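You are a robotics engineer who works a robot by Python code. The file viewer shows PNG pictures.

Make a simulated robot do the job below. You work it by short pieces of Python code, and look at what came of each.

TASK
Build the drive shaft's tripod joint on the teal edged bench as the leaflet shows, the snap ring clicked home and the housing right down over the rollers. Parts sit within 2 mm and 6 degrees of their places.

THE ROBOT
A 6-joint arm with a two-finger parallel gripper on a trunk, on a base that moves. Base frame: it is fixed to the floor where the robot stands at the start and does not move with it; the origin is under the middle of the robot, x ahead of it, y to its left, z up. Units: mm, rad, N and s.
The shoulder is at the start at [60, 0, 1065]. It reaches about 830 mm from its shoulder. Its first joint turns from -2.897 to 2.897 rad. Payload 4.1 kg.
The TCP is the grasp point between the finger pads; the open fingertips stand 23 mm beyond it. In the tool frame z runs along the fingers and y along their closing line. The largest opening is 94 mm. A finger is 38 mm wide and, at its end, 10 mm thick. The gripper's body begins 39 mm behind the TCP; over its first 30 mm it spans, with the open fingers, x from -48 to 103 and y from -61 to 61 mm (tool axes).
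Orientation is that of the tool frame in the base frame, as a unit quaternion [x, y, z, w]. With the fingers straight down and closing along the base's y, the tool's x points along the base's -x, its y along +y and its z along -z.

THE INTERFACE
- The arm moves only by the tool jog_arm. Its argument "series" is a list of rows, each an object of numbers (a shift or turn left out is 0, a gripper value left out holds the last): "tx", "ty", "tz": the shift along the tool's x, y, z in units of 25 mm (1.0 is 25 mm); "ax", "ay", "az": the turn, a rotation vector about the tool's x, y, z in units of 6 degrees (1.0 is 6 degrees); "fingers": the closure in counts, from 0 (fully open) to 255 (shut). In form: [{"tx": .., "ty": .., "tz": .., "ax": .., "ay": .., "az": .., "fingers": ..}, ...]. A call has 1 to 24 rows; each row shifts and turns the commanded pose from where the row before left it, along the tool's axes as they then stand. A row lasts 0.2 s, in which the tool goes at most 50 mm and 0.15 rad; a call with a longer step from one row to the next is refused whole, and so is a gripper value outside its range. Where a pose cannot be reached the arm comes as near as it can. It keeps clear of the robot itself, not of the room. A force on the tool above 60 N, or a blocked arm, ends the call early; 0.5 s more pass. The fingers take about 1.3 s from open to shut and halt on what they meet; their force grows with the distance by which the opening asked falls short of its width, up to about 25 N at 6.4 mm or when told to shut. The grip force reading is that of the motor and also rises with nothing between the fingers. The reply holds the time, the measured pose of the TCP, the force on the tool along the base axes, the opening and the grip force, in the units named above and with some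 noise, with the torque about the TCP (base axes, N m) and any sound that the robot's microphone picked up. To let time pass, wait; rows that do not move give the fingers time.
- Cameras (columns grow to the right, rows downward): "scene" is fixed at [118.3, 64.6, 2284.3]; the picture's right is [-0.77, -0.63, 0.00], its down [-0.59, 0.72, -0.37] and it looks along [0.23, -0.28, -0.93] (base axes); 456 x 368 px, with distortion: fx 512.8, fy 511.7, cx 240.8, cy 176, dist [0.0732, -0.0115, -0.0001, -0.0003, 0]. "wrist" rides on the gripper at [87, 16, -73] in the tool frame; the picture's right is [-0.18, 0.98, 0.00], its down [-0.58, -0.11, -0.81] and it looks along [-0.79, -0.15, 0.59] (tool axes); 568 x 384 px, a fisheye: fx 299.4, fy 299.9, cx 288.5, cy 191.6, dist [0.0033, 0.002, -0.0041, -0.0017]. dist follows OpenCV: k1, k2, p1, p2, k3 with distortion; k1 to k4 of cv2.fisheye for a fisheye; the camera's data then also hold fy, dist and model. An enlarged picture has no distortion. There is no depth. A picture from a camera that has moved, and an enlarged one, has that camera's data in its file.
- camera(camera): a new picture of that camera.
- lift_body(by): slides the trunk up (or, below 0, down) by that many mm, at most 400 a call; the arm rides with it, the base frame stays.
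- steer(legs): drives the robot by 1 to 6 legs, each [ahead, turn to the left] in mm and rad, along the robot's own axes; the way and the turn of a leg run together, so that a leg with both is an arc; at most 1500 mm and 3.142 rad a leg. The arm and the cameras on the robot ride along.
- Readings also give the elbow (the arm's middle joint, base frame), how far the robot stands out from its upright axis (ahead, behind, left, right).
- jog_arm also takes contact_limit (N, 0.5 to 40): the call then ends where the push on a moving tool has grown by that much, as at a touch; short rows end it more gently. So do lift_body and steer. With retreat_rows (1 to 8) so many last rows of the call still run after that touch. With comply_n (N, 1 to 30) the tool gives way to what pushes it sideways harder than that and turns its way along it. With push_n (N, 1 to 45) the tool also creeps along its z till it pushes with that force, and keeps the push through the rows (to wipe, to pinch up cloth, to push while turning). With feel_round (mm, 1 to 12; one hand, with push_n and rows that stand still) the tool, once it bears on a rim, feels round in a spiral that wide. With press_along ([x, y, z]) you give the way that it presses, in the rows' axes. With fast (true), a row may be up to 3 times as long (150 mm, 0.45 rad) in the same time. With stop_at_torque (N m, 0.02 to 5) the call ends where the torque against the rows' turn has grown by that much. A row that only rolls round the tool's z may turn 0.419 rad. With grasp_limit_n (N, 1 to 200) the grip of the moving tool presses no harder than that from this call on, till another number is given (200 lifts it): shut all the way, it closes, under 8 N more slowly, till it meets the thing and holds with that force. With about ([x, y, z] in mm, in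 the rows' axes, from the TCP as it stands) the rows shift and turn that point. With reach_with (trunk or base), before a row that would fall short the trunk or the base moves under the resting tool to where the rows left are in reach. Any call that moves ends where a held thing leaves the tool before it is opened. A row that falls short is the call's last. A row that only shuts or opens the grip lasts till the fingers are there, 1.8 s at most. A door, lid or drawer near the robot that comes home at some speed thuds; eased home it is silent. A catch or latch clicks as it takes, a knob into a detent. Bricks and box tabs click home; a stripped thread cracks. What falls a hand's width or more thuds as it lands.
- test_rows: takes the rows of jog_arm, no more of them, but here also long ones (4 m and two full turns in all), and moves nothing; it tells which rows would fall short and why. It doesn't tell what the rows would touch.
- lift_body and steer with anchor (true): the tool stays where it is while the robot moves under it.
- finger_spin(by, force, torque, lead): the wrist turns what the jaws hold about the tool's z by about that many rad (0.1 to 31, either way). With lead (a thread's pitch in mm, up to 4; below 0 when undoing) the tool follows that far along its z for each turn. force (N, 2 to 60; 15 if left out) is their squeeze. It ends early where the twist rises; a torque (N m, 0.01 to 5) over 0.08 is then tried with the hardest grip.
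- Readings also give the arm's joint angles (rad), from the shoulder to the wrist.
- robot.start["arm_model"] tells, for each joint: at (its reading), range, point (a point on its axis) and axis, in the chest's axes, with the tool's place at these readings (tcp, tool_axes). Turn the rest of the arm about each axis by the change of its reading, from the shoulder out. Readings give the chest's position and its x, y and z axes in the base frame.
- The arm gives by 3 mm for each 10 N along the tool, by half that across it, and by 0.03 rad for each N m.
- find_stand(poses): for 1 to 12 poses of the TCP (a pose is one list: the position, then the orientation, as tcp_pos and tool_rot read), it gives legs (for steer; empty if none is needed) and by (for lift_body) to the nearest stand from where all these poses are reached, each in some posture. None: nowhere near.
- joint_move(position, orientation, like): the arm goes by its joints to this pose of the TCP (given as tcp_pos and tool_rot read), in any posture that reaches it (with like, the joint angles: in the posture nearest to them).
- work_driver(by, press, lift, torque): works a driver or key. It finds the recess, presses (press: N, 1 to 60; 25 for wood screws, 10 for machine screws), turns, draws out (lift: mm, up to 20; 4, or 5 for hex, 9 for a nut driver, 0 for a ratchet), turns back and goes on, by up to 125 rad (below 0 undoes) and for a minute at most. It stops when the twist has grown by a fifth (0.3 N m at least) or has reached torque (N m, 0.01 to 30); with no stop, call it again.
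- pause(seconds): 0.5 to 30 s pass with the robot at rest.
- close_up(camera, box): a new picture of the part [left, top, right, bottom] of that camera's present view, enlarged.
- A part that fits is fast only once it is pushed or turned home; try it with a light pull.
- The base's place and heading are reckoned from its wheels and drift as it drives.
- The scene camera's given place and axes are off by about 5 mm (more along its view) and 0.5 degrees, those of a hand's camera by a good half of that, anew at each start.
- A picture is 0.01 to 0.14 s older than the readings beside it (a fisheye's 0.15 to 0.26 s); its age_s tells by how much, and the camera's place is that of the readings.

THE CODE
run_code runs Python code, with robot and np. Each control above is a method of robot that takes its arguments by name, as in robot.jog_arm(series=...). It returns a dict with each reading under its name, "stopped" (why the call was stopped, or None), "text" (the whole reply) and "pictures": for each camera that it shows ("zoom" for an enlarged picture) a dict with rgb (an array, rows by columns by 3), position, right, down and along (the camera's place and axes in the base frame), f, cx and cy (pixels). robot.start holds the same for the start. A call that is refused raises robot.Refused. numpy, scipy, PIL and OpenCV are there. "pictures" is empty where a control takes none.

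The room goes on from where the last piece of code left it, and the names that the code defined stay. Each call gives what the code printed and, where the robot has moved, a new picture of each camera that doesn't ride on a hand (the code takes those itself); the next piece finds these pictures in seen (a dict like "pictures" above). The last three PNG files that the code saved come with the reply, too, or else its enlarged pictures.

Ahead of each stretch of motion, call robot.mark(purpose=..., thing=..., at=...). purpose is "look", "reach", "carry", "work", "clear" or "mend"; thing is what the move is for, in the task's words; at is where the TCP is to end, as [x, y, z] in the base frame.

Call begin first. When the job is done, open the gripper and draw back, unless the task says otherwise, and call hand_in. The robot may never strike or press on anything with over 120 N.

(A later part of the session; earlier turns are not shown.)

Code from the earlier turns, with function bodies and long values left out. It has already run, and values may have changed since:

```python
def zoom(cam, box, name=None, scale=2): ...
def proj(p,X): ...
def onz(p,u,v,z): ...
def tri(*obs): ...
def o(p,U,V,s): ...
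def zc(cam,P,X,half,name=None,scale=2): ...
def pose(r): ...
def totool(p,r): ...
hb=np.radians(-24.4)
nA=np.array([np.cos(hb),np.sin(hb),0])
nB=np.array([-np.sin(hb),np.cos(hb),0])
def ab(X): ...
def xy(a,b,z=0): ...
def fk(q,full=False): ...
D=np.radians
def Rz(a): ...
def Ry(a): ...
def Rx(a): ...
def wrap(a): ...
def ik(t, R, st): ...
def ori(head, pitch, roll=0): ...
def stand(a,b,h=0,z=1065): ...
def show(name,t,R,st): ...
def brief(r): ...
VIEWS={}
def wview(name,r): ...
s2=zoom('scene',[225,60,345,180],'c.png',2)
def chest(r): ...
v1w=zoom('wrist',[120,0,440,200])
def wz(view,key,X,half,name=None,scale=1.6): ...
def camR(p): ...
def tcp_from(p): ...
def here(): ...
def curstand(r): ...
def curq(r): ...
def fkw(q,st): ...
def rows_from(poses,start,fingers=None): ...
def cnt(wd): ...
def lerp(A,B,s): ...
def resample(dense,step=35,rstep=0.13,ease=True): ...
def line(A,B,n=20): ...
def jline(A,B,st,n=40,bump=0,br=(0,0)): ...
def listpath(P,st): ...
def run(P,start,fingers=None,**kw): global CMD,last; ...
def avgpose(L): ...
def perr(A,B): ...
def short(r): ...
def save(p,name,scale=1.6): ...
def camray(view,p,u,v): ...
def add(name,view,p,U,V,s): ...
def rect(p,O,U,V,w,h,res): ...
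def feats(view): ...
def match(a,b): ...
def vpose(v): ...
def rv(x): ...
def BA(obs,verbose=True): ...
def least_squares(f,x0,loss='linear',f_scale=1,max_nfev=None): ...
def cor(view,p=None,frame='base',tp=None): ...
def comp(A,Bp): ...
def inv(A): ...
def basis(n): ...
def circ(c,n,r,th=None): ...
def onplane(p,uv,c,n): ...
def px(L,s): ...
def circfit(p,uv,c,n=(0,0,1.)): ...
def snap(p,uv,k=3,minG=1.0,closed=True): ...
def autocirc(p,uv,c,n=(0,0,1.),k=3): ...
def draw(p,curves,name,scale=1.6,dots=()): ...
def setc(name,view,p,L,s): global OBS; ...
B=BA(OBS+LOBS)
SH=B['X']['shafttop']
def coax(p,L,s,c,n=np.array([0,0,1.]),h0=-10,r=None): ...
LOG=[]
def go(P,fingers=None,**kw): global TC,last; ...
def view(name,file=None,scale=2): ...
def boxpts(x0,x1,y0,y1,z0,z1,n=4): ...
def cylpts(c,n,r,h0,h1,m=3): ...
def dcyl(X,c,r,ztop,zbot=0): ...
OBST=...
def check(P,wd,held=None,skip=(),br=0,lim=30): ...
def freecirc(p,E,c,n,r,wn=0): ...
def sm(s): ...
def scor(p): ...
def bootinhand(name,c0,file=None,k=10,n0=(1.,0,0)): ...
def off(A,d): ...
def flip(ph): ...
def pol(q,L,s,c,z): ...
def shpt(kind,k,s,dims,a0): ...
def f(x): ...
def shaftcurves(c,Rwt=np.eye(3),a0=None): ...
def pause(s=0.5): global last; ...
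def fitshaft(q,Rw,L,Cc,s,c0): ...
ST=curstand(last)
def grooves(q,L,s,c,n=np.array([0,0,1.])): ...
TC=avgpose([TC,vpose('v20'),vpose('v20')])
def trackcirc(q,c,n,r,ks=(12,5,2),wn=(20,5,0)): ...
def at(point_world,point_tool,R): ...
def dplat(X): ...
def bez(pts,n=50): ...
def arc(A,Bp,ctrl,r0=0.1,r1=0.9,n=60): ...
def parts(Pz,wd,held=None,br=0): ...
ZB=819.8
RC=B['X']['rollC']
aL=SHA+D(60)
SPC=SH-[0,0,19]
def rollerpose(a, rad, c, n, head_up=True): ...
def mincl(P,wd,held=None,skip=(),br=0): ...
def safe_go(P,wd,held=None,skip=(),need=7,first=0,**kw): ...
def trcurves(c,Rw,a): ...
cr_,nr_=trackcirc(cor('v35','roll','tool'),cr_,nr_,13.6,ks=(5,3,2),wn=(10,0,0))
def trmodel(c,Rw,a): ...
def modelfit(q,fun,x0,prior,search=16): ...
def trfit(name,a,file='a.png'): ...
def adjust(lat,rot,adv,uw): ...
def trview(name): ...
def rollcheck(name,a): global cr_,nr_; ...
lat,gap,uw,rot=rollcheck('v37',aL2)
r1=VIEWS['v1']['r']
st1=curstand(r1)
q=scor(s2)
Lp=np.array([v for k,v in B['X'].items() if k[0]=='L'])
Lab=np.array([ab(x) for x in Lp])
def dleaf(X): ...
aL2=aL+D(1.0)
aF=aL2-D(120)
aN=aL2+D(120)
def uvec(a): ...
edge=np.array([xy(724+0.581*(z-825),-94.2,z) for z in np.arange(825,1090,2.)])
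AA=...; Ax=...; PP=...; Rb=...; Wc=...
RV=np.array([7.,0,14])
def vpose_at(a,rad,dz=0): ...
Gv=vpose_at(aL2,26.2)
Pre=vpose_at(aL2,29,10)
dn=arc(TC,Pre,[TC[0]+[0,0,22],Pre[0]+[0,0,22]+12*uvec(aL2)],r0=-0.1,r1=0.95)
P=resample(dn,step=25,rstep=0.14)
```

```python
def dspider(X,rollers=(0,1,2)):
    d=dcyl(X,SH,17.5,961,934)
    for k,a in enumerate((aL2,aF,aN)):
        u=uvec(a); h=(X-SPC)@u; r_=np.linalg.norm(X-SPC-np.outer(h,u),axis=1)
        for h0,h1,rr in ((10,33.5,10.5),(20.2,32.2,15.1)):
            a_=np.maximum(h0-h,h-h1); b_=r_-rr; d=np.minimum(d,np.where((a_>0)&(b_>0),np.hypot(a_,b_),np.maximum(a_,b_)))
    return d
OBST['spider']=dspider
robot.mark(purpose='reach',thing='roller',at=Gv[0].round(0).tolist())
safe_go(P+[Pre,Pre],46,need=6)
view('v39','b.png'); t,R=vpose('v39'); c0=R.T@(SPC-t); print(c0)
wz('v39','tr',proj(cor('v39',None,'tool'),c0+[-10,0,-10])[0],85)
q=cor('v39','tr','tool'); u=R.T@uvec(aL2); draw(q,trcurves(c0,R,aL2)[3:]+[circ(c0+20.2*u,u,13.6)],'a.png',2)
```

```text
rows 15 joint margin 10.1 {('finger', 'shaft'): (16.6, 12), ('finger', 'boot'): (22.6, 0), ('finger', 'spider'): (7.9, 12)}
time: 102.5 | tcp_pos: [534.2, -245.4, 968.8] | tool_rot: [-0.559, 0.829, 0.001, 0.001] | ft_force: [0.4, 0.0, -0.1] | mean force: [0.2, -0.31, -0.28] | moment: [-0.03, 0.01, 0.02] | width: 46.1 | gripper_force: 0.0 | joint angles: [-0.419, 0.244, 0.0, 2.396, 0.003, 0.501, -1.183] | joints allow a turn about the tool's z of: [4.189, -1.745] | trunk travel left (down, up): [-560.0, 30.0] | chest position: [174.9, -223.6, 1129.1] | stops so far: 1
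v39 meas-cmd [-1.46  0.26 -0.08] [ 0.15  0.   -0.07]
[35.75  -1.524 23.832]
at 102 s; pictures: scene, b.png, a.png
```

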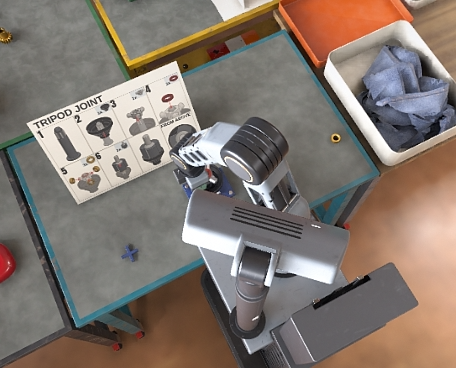

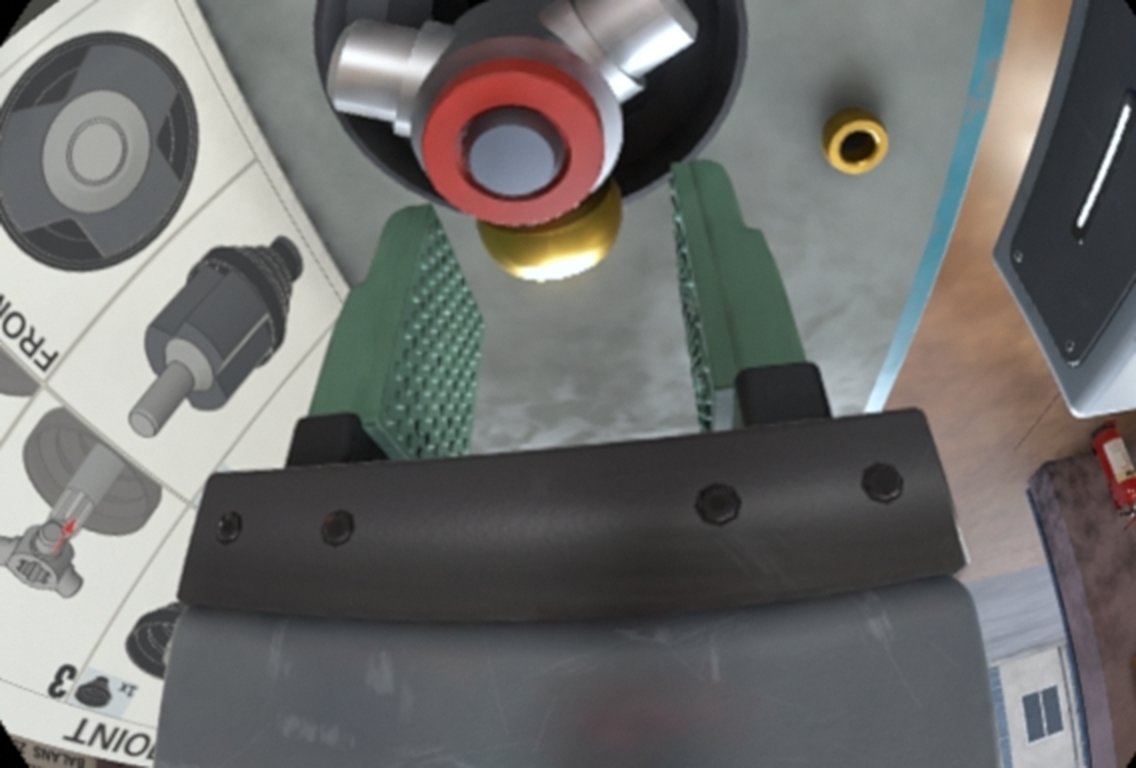

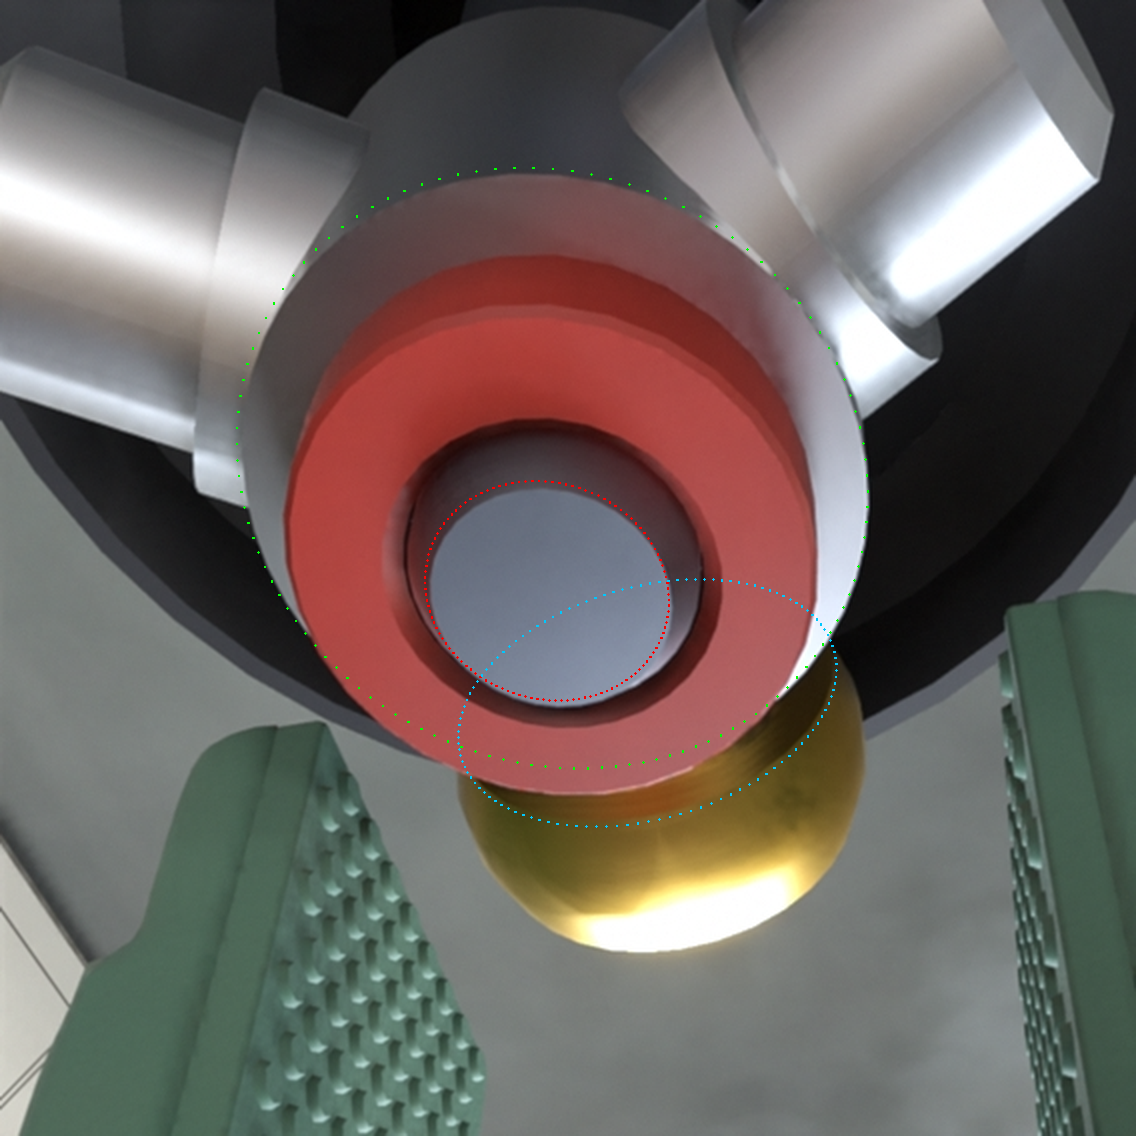

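```python
def arcp(cc,e1,e2,r,a0,a1,n): th=np.radians(np.linspace(a0,a1,n)); return cc+r*(np.outer(np.cos(th),e1)+np.outer(np.sin(th),e2))
def silh(c,u,r,h0,h1,cam,n=12):
    w=cam-c; w=w-u*(w@u); d=np.linalg.norm(w); w/=d; v=np.cross(u,w); k=r/d
    return [c+r*(k*w+s*np.sqrt(1-k*k)*v)+np.outer(np.linspace(h0,h1,n),u) for s in (1,-1)]
def topmodel(c,Rw,a,others=(120,-120)):
    u=Rw.T@uvec(a); nz=Rw.T@[0,0,1.]; v=np.cross(nz,u)
    L=[arcp(c+19*nz,u,v,6.48,-175,175,60),arcp(c+11*nz,-u,v,17.5,-100,100,50)]
    for o_ in others: L+=silh(c,Rw.T@uvec(a+D(o_)),8.44,22,31,B['ht'])
    return L
def topfit(name,a,file='a.png',others=(120,-120)):
    view(name); t,R=vpose(name); c0=R.T@(SPC-t)
    wz(name,'tr',proj(cor(name,None,'tool'),c0+[-12,0,-10])[0],95); q=cor(name,'tr','tool')
    x=modelfit(q,lambda y:topmodel(y[:3],R,a+D(y[3]),others),np.r_[c0,0],np.array([1,1,1,1.]))
    draw(q,topmodel(x[:3],R,a+D(x[3]),others),file,2); print('pred',c0)
    return x,R,q
x,R,q=topfit('v39b',aL2)
rc=x[:3]+26.2*(R.T@uvec(aL2+D(x[3]))); print(rc)
G=off(TC,R@(rc-RV))
go([lerp(TC,G,0.6),G,G,G],fingers=cnt(37))
x,R,q=topfit('v40',aL2); rc=x[:3]+26.2*(R.T@uvec(aL2+D(x[3]))); print(rc)
```

```text
v39b meas-cmd [-1.46  0.26 -0.08] [ 0.15  0.   -0.07]
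fit [35.52  -1.383 23.575 -0.757] med px 0.38 [57, 46, 8, 0, 12, 12]
pred [35.75  -1.524 23.832]
[ 9.322 -1.696 23.637]
time: 103.3 | tcp_pos: [535.2, -249.8, 960.7] | tool_rot: [-0.559, 0.829, 0.001, 0.001] | ft_force: [-0.7, 0.7, -0.2] | mean force: [-0.34, -0.23, -0.57] | moment: [-0.05, -0.03, 0.03] | width: 36.7 | gripper_force: 0.1 | joint angles: [-0.408, 0.274, 0.0, 2.396, 0.003, 0.471, -1.194] | joints allow a turn about the tool's z of: [4.189, -1.745] | trunk travel left (down, up): [-560.0, 30.0] | chest position: [174.7, -223.5, 1129.1] | stops so far: 1
v40 meas-cmd [-1.87 -0.36  1.16] [ 0.15  0.01 -0.  ]
fit [32.801  0.582 14.737 -0.686] med px 0.38 [59, 45, 0, 0, 12, 11]
pred [32.7    0.062 15.435]
[ 6.603  0.27  14.798]
at 103 s; pictures: scene, a.png
```

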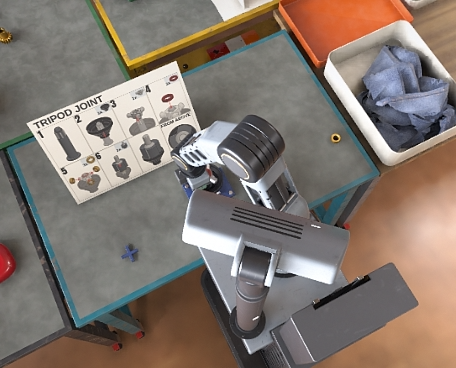

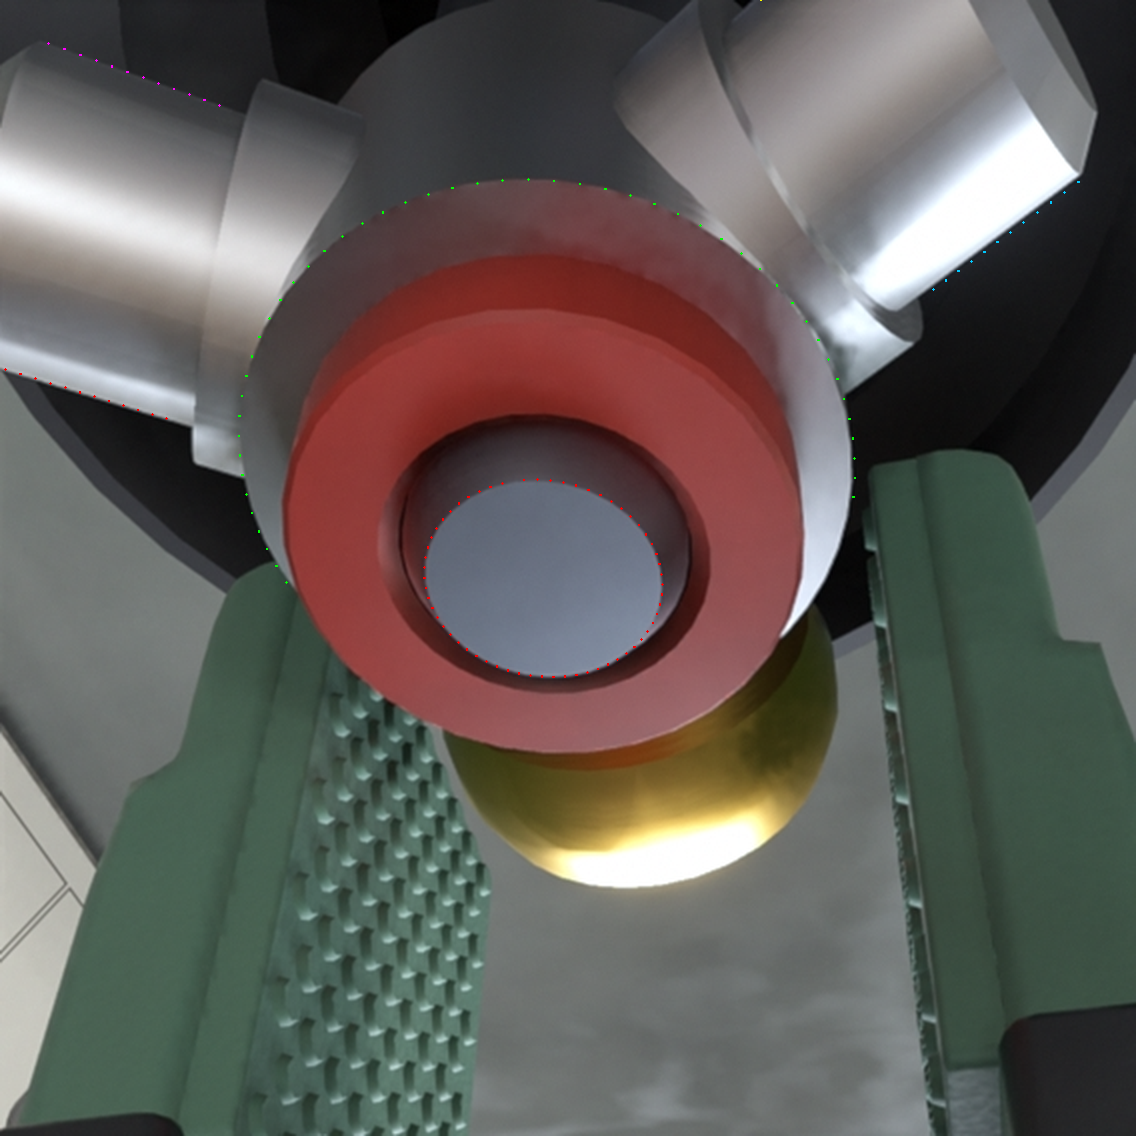

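```python
last=robot.jog_arm(series=[{'fingers':255}]); short(last)
xref,R,q=topfit('v41',aL2); u=R.T@uvec(aL2+D(xref[3])); RVh=xref[:3]+26.2*u; print(RVh,u)
robot.mark(purpose='carry',thing='roller',at=vpose_at(aF,26.2)[0].round(0).tolist())
uw=R@u
go([off(TC,s*uw) for s in (2,6,11,16,21,25)],contact_limit=8)
view('v42'); wz('v42','roll',proj(cor('v42',None,'tool'),RVh)[0],66)
q=cor('v42','roll','tool'); cf,nf=trackcirc(q,RVh-6*u,-u,13.6,ks=(8,3,2),wn=(5,0,0)); draw(q,[circ(cf,nf,13.6)],'a.png',2); print(RVh-6*u)
```

```text
time: 104.3 | tcp_pos: [535.3, -249.6, 960.6] | tool_rot: [-0.559, 0.829, 0.001, 0.001] | ft_force: [-0.3, 0.2, 0.1] | mean force: [0.1, 0.08, -0.18] | moment: [-0.03, 0.01, 0.03] | width: 28.7 | gripper_force: 24.5 | joint angles: [-0.408, 0.276, 0.0, 2.396, 0.003, 0.471, -1.194] | joints allow a turn about the tool's z of: [4.189, -1.745] | trunk travel left (down, up): [-560.0, 30.0] | chest position: [174.8, -223.5, 1129.1] | stops so far: 1
v41 meas-cmd [-1.73 -0.21  1.05] [ 0.15  0.01 -0.  ]
fit [33.303  0.525 14.292 -0.753] med px 0.53 [58, 48, 12, 0, 12, 11]
pred [32.893  0.144 15.333]
[ 7.106  0.181 14.352] [-1.    -0.013  0.002]
time: 106.0 | tcp_pos: [543.5, -225.3, 959.1] | tool_rot: [-0.559, 0.829, 0.001, 0.001] | ft_force: [-0.5, 0.3, -0.5] | moment: [0.0, 0.0, -0.02] | width: 28.7 | gripper_force: 25.2 | joint angles: [-0.483, 0.3, 0.0, 2.36, 0.003, 0.482, -1.119] | joints allow a turn about the tool's z of: [4.014, -1.745] | trunk travel left (down, up): [-560.0, 30.0] | chest position: [174.7, -223.6, 1129.1] | stops so far: 1
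v42 meas-cmd [-2.1   0.54 -0.43] [ 0.08  0.01 -0.07]
circle [12.932  0.008 15.442] [1.    0.007 0.003] 0.022 102
[13.105  0.26  14.338]
at 106 s; pictures: scene, a.png
```

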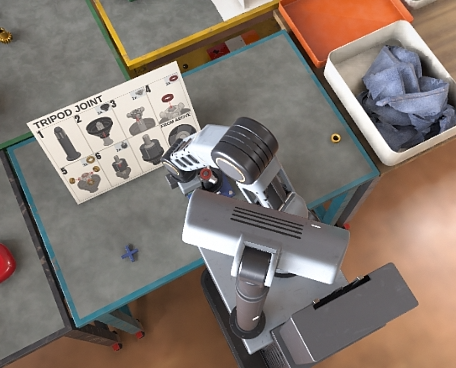

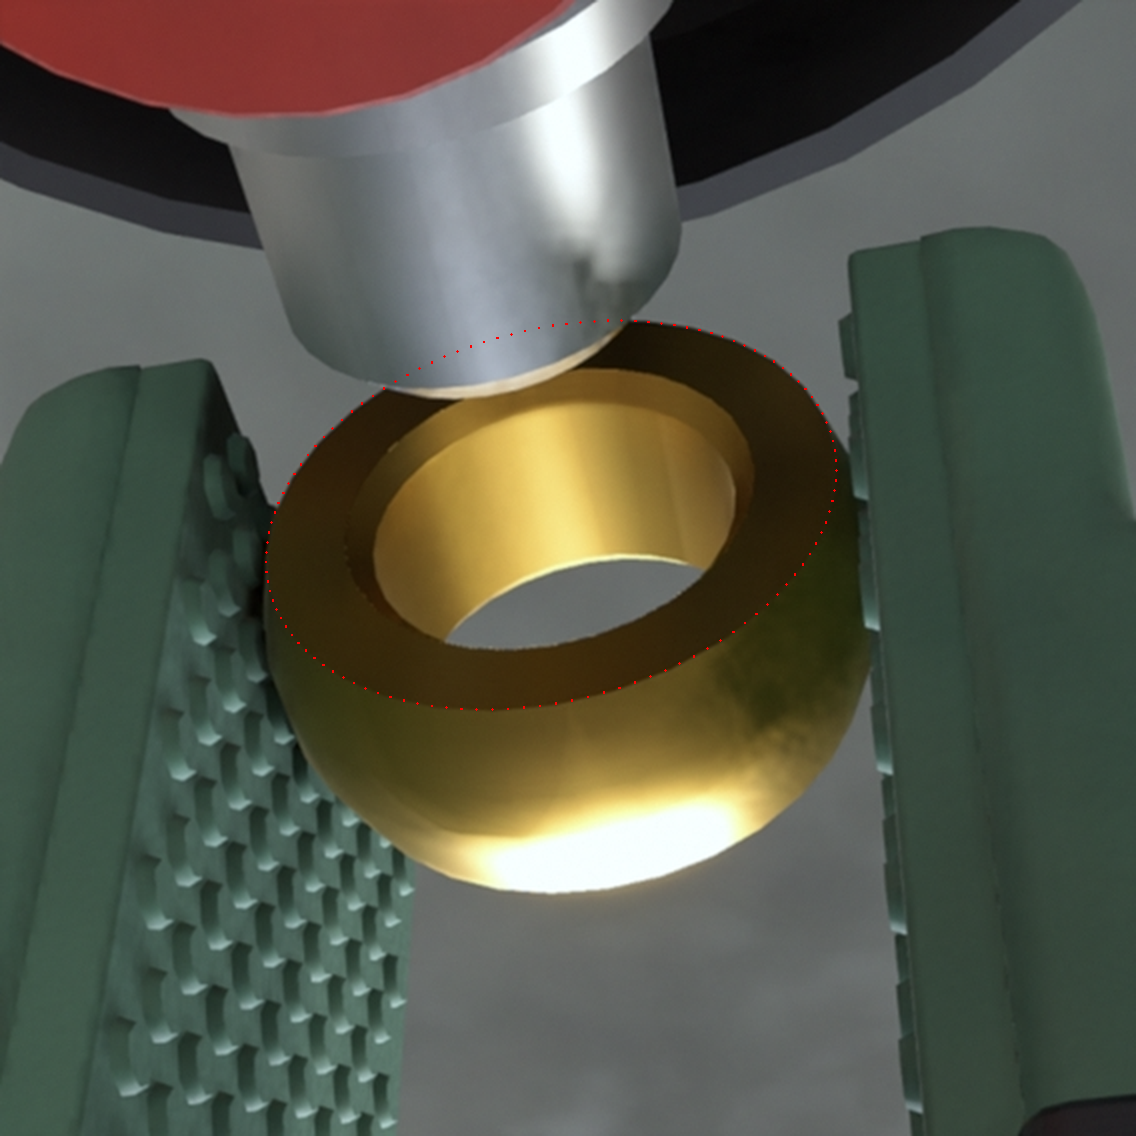

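```python
aL2=aL+D(0.4); aF=aL2-D(120); aN=aL2+D(120)
def vface(a,rad): return at(SPC+rad*uvec(a),cf,ori(a+np.pi+nf[1],D(90)))
TC=avgpose([TC,vpose('v42'),vpose('v42')])
dn=[TC]+[vface(a,r_) for a,r_ in zip(np.linspace(aL2,aF,40)[1:],np.interp(np.linspace(0,1,39),[0,0.3,0.7,1],[45,47,47,42]))]+[vface(aF,38)]
P=resample(dn,step=10,rstep=0.145); RP2=cylpts(cf,-nf,15,0,12)
safe_go(P+[P[-1]]*2,29,RP2,need=3.5)
def farfit(name):
    view(name); t,R=vpose(name); c0=R.T@(SPC-t)
    wz(name,'tr',proj(cor(name,None,'tool'),c0+[-20,0,-8])[0],100); q=cor(name,'tr','tool')
    def mdl(y):
        a=aF+D(y[3]); return topmodel(y[:3],R,a)+(silh(y[:3],R.T@uvec(a),8.44,27,31,B['ht'],8) if c0[0]>45 else [])
    x=modelfit(q,mdl,np.r_[c0,0],np.array([.5,.5,.15,1.]))
    u=R.T@uvec(aF+D(x[3]))
    draw(q,mdl(x)+[circ(cf,nf,13.6),circ(x[:3]+31.45*u,u,8.44)],'a.png',2)
    dd=x[:3]+31.45*u-cf; gap=-dd@u; lat=dd+gap*u
    print('pred',c0,'lateral (tool)',lat,'gap',gap.round(2),'to seat',(gap+11.25).round(2),'axis diff',np.degrees(np.cross(-nf,u)))
    return R@lat,gap,R@u,R@np.cross(-nf,u)
lat,gap,uw,rot=farfit('v43')
```

```text
rows 18 joint margin 12.6 {('finger', 'shaft'): (23.0, 17), ('finger', 'boot'): (16.6, 0), ('finger', 'spider'): (1.2, 15), ('held', 'boot'): (9.2, 0), ('held', 'spider'): (5.8, 17)}
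Traceback (most recent call last):
  File "code83", line 7, in <module>
    safe_go(P+[P[-1]]*2,29,RP2,need=3.5)
    ~~~~~~~^^^^^^^^^^^^^^^^^^^^^^^^^^^^^
  File "code74", line 13, in safe_go
    assert m>need and mm>2 and tr.startswith('every row'),(m,mm,tr)
           ^^^^^^^^^^^^^^^^^^^^^^^^^^^^^^^^^^^^^^^^^^^^^^
AssertionError: (np.float64(1.2062051097376862), np.float64(12.638919307791847), 'every row is in reach')
at 106 s; pictures: scene
```

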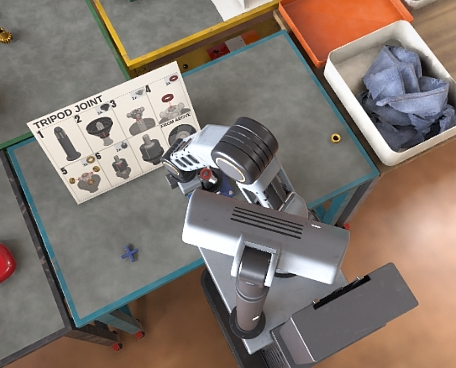

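```python
ON=set()
def dspider(X):
    d=dcyl(X,SH,17.5,961,934)
    for k,a in enumerate((aL2,aF,aN)):
        u=uvec(a); h=(X-SPC)@u; r_=np.linalg.norm(X-SPC-np.outer(h,u),axis=1)
        for h0,h1,rr in ((10,33.5,8.5),(10,20.2,10.5))+(((20.2,32.2,15.1),) if k in ON else ()):
            a_=np.maximum(h0-h,h-h1); b_=r_-rr; d=np.minimum(d,np.where((a_>0)&(b_>0),np.hypot(a_,b_),np.maximum(a_,b_)))
    return d
OBST['spider']=dspider
def farfit(name):
    view(name); t,R=vpose(name); c0=R.T@(SPC-t)
    wz(name,'tr',proj(cor(name,None,'tool'),c0+[-20,0,-8])[0],100); q=cor(name,'tr','tool')
    def mdl(y):
        a=aF+D(y[3]); return topmodel(y[:3],R,a)+(silh(y[:3],R.T@uvec(a),8.44,27,31,B['ht'],8) if c0[0]>45 else [])
    x=modelfit(q,mdl,np.r_[c0,0],np.array([.5,.5,.15,1.]))
    u=R.T@uvec(aF+D(x[3]))
    draw(q,mdl(x)+[circ(cf,nf,13.6),circ(x[:3]+31.45*u,u,8.44)],'a.png',2)
    dd=x[:3]+31.45*u-cf; gap=-dd@u; lat=dd+gap*u
    print('pred',c0,'lateral (tool)',lat,'gap',gap.round(2),'to seat',(gap+11.25).round(2),'axis diff',np.degrees(np.cross(-nf,u)))
    return R@lat,gap,R@u,R@np.cross(-nf,u)
dn=[TC]+[vface(a,r_) for a,r_ in zip(np.linspace(aL2,aF,40)[1:],np.interp(np.linspace(0,1,39),[0,0.3,0.7,1],[45,47,48,45]))]+[vface(aF,38)]
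P=resample(dn,step=10,rstep=0.145)
safe_go(P+[P[-1]]*2,29,RP2,need=3.5)
lat,gap,uw,rot=farfit('v43')
```

```text
rows 19 joint margin 12.6 {('finger', 'shaft'): (23.0, 18), ('finger', 'boot'): (16.6, 0), ('finger', 'spider'): (7.8, 16), ('held', 'boot'): (9.2, 0), ('held', 'spider'): (7.9, 18)}
time: 109.9 | tcp_pos: [553.5, -318.3, 959.9] | tool_rot: [0.437, 0.899, 0.0, 0.0] | ft_force: [-0.3, 0.2, 0.0] | mean force: [-0.18, -0.26, -0.55] | moment: [0.0, 0.02, 0.01] | width: 28.7 | gripper_force: 25.0 | joint angles: [-0.195, 0.326, 0.0, 2.306, 0.002, 0.51, 0.686] | joints allow a turn about the tool's z of: [2.269, -3.665] | trunk travel left (down, up): [-560.0, 30.0] | chest position: [174.8, -223.6, 1129.1] | stops so far: 1
v43 meas-cmd [0.15 1.95 0.17] [0.02 0.01 0.35]
fit [51.014  0.696 15.905 -0.387] med px 0.29 [57, 29, 7, 0, 0, 0, 8, 8]
pred [49.482 -0.74  15.631] lateral (tool) [ 0.001 -0.067  0.449] gap 6.64 to seat 17.89 axis diff [-0.003  0.125  0.735]
at 110 s; pictures: scene, a.png
```

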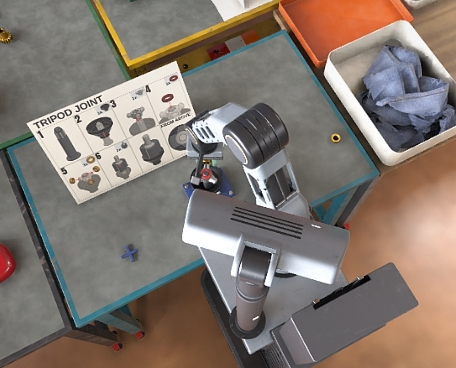

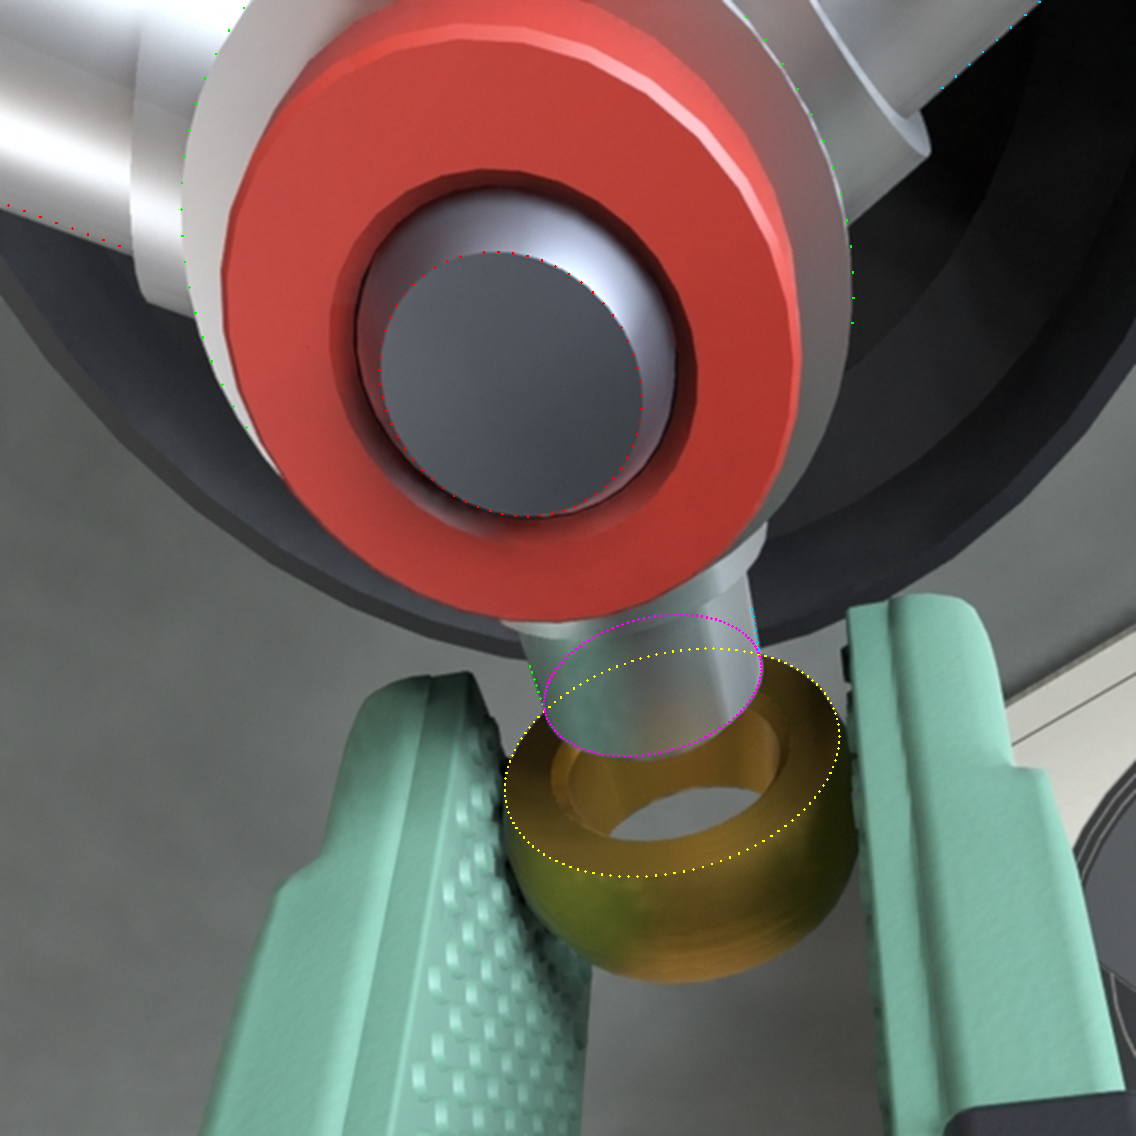

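```python
def adjustv(lat,rot,adv,uw):
    piv=TC[0]+TC[1]@cf; Q=rv(rot)
    return (piv+Q@(TC[0]-piv)+lat-adv*uw,Q@TC[1])
P=[adjustv(0.7*lat,rot*0.7,s,uw) for s in (2.5,5,7.5,10,12.5,15,17,18,19,19.8)]
go(P,contact_limit=7)
lat,gap,uw,rot=farfit('v44')
```

```text
time: 112.3 | tcp_pos: [542.0, -305.1, 960.4] | tool_rot: [0.441, 0.898, 0.0, 0.001] | ft_force: [1.5, -0.7, -0.7] | moment: [-0.01, -0.03, 0.0] | width: 28.7 | gripper_force: 25.3 | joint angles: [-0.234, 0.3, 0.0, 2.353, 0.0, 0.487, 0.735] | joints allow a turn about the tool's z of: [2.269, -3.665] | trunk travel left (down, up): [-560.0, 30.0] | chest position: [174.8, -223.7, 1129.1] | stops so far: 1
v44 meas-cmd [ 0.71 -0.44  0.22] [-0.13 -0.17  0.36]
fit [33.13  -0.083 14.942 -0.019] med px 0.25 [59, 48, 12, 0, 4, 10]
pred [31.973 -0.226 15.268] lateral (tool) [-0.    -0.184 -0.459] gap -11.25 to seat -0.0 axis diff [-0.001  0.261 -0.137]
at 112 s; pictures: scene, a.png
```

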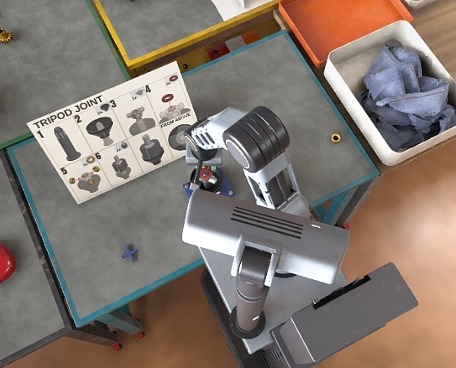

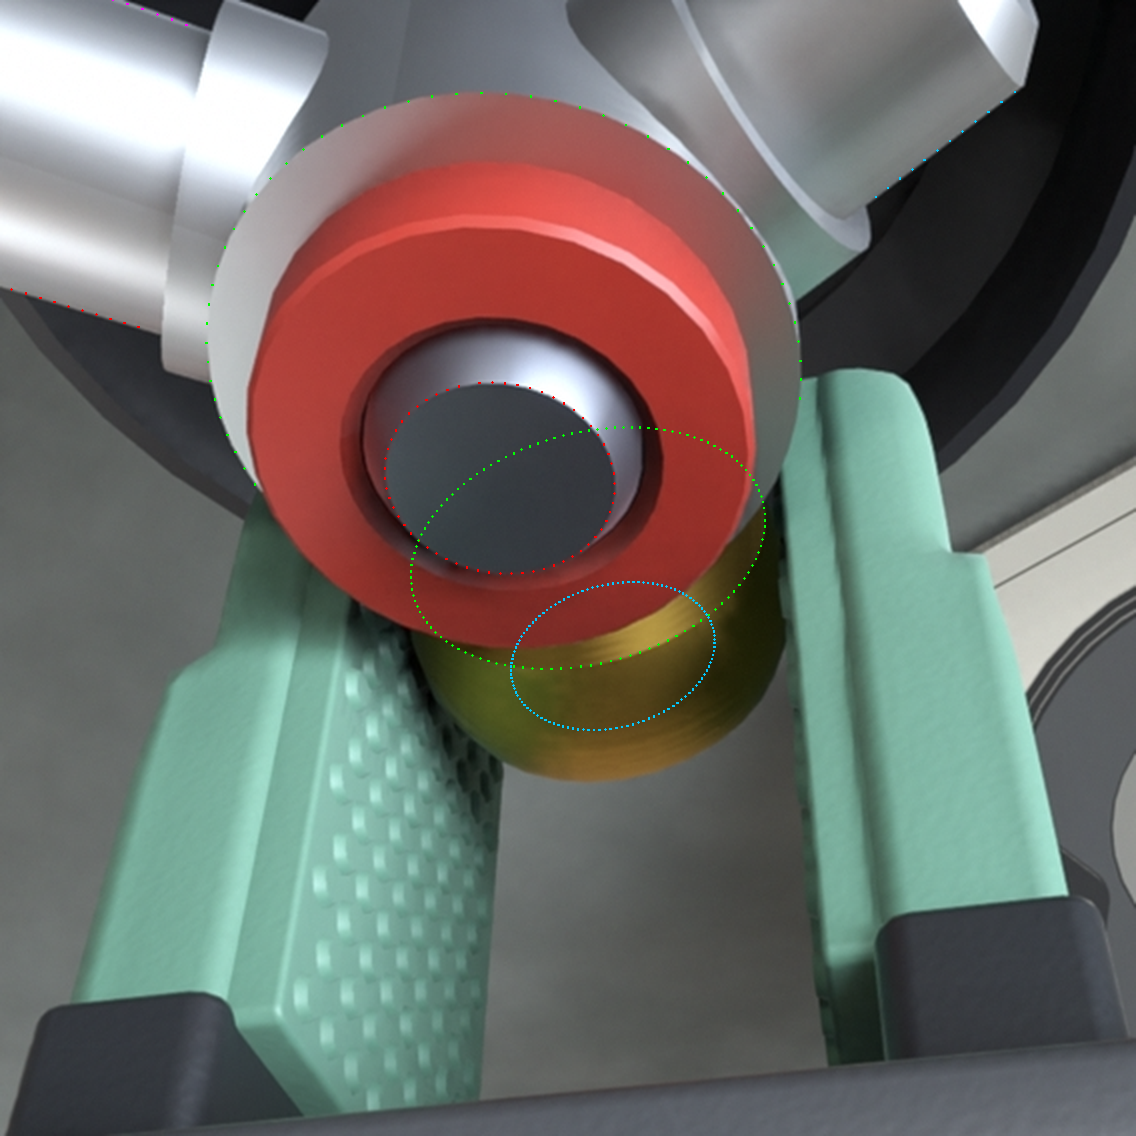

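```python
ON.add(1)
sb=zoom('scene',[300,10,456,190],'a.png',2); save(v1w,'b.png',2)
```

```text
at 112 s; pictures: a.png, b.png
```

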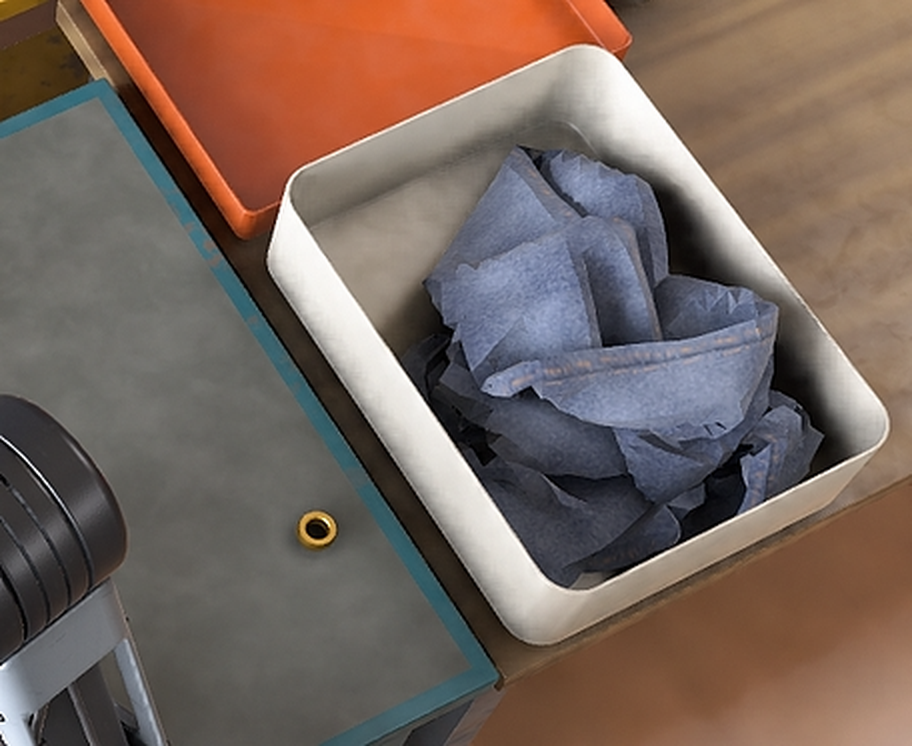

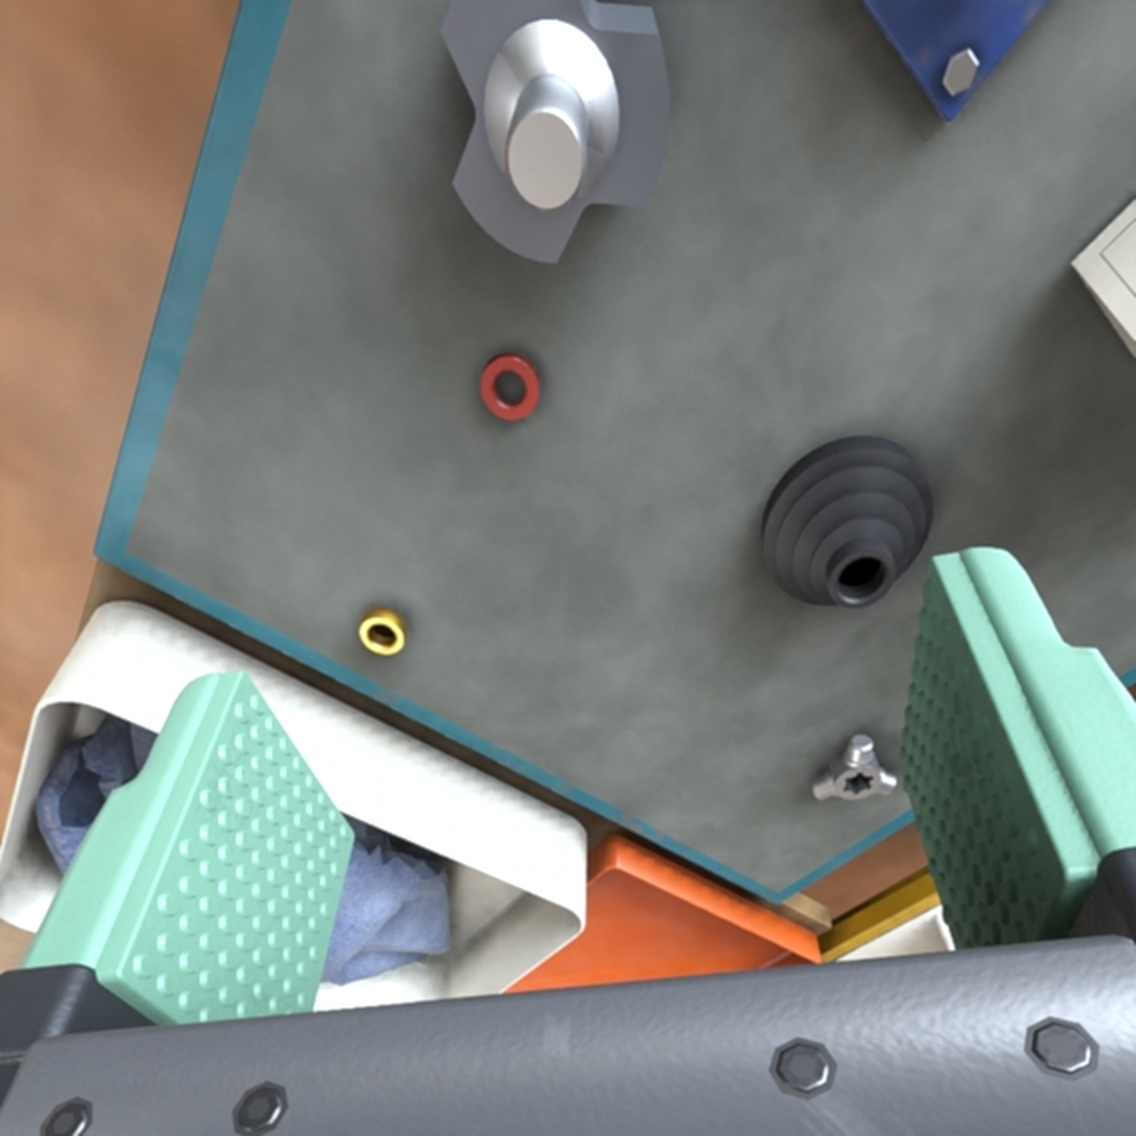

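```python
for z in (900,930,960):
    print(z,[ab(onz(*o(scor(sb),U,V,2),z)).round(0) for U,V in [(300,222),(540,565)]],[ab(onz(*o(cor('v1',v1w),U,V,2),z)).round(0) for U,V in [(560,900),(100,708)]])
OBST['bin']=lambda X:np.maximum(X@nB+545,X[:,2]-980)
RCn=np.r_[RC[:2],ZB+12]
Rc_=ori(hb+D(150),D(90))
Gc=at(RCn,[-4,0,11.4],Rc_); Pre=off(Gc,[0,0,18])
U=off(TC,[0,0,28])
dn=line(TC,U,4)+arc(U,Pre,[U[0]+[0,0,40]+20*nA-20*nB,xy(650,-400,1020),np.r_[Pre[0][:2],930]])
P=resample(dn,step=36); check(P[1:]+[Gc],46,lim=40); listpath([Gc],ST)
```

```text
900 [array([ 775., -555.,  900.]), array([ 452., -565.,  900.])] [array([ 776., -552.,  900.]), array([ 448., -563.,  900.])]
930 [array([ 760., -541.,  930.]), array([ 444., -550.,  930.])] [array([ 752., -518.,  930.]), array([ 451., -528.,  930.])]
960 [array([ 745., -526.,  960.]), array([ 436., -535.,  960.])] [array([ 729., -484.,  960.]), array([ 454., -493.,  960.])]
rows 16 joint margin 13.3 {('finger', 'bench'): (0.4, 15), ('finger', 'shaft'): (20.5, 0), ('finger', 'spider'): (17.9, 0), ('body', 'bin'): (17.0, 15), ('wrist', 'bin'): (26.3, 15)}
tcp [ 567. -462.  843.] wr [ 567. -462. 1020.] cam [ 493. -399.  921.] ([53, 47, 110, 0, 23, -23], 37)
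at 112 s; pictures: none, as the robot has not moved
```

```python
OBST['bin']=lambda X:np.maximum(X@nB+555,X[:,2]-905)
robot.mark(purpose='clear',thing='roller',at=U[0].round(0).tolist())
go([TC]+P[:1],fingers=cnt(46))
robot.mark(purpose='reach',thing='roller',at=Gc[0].round(0).tolist())
safe_go(P[1:]+[Pre,Pre],46)
def findroller(name,Xw,file='a.png'):
    view(name); t,R=vpose(name); c0=R.T@(Xw-t); nz=R.T@[0,0,1.]
    wz(name,'roll',proj(cor(name,None,'tool'),c0+[0,0,4])[0],70); q=cor(name,'roll','tool')
    x=modelfit(q,lambda y:[circ(y,nz,13.6),circ(y,nz,9.7)],c0,np.ones(3)*3,search=45)
    print('pred',c0); draw(q,[circ(x,nz,13.6),circ(x,nz,9.7)],file); return x,nz,R
cr_,nr_,R=findroller('v45',RCn)
s1=zoom('scene',[178,155,238,205],'c.png',2)
```

```text
time: 113.8 | tcp_pos: [542.3, -304.5, 978.3] | tool_rot: [0.441, 0.897, 0.002, -0.003] | ft_force: [-0.3, 0.5, 0.5] | moment: [-0.01, 0.0, 0.01] | width: 46.0 | gripper_force: 0.0 | joint angles: [-0.23, 0.244, 0.0, 2.349, 0.01, 0.552, 0.721] | joints allow a turn about the tool's z of: [2.269, -3.665] | trunk travel left (down, up): [-560.0, 30.0] | chest position: [174.9, -223.7, 1129.1] | stops so far: 1
rows 17 joint margin 13.3 {('finger', 'bench'): (18.4, 16), ('finger', 'shaft'): (20.5, 0), ('finger', 'spider'): (17.9, 0)}
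time: 117.5 | tcp_pos: [325.0, -653.8, 859.5] | tool_rot: [0.457, 0.889, 0.0, 0.002] | ft_force: [0.2, 0.4, -0.7] | mean force: [0.0, -0.52, -0.12] | moment: [0.02, 0.01, 0.02] | width: 46.0 | gripper_force: 0.1 | joint angles: [0.932, 0.773, 0.0, 1.939, 0.007, 0.428, -0.401] | joints allow a turn about the tool's z of: [3.316, -2.618] | trunk travel left (down, up): [-560.0, 30.0] | chest position: [174.7, -223.7, 1129.1] | stops so far: 1
v45 meas-cmd [-0.26  1.13 -1.63] [-0.04 -0.16 -0.01]
fit [-5.172 -1.186 27.118] med px 0.25 [120, 115]
pred [-5.008 -0.504 27.778]
at 118 s; pictures: scene, a.png, c.png
```

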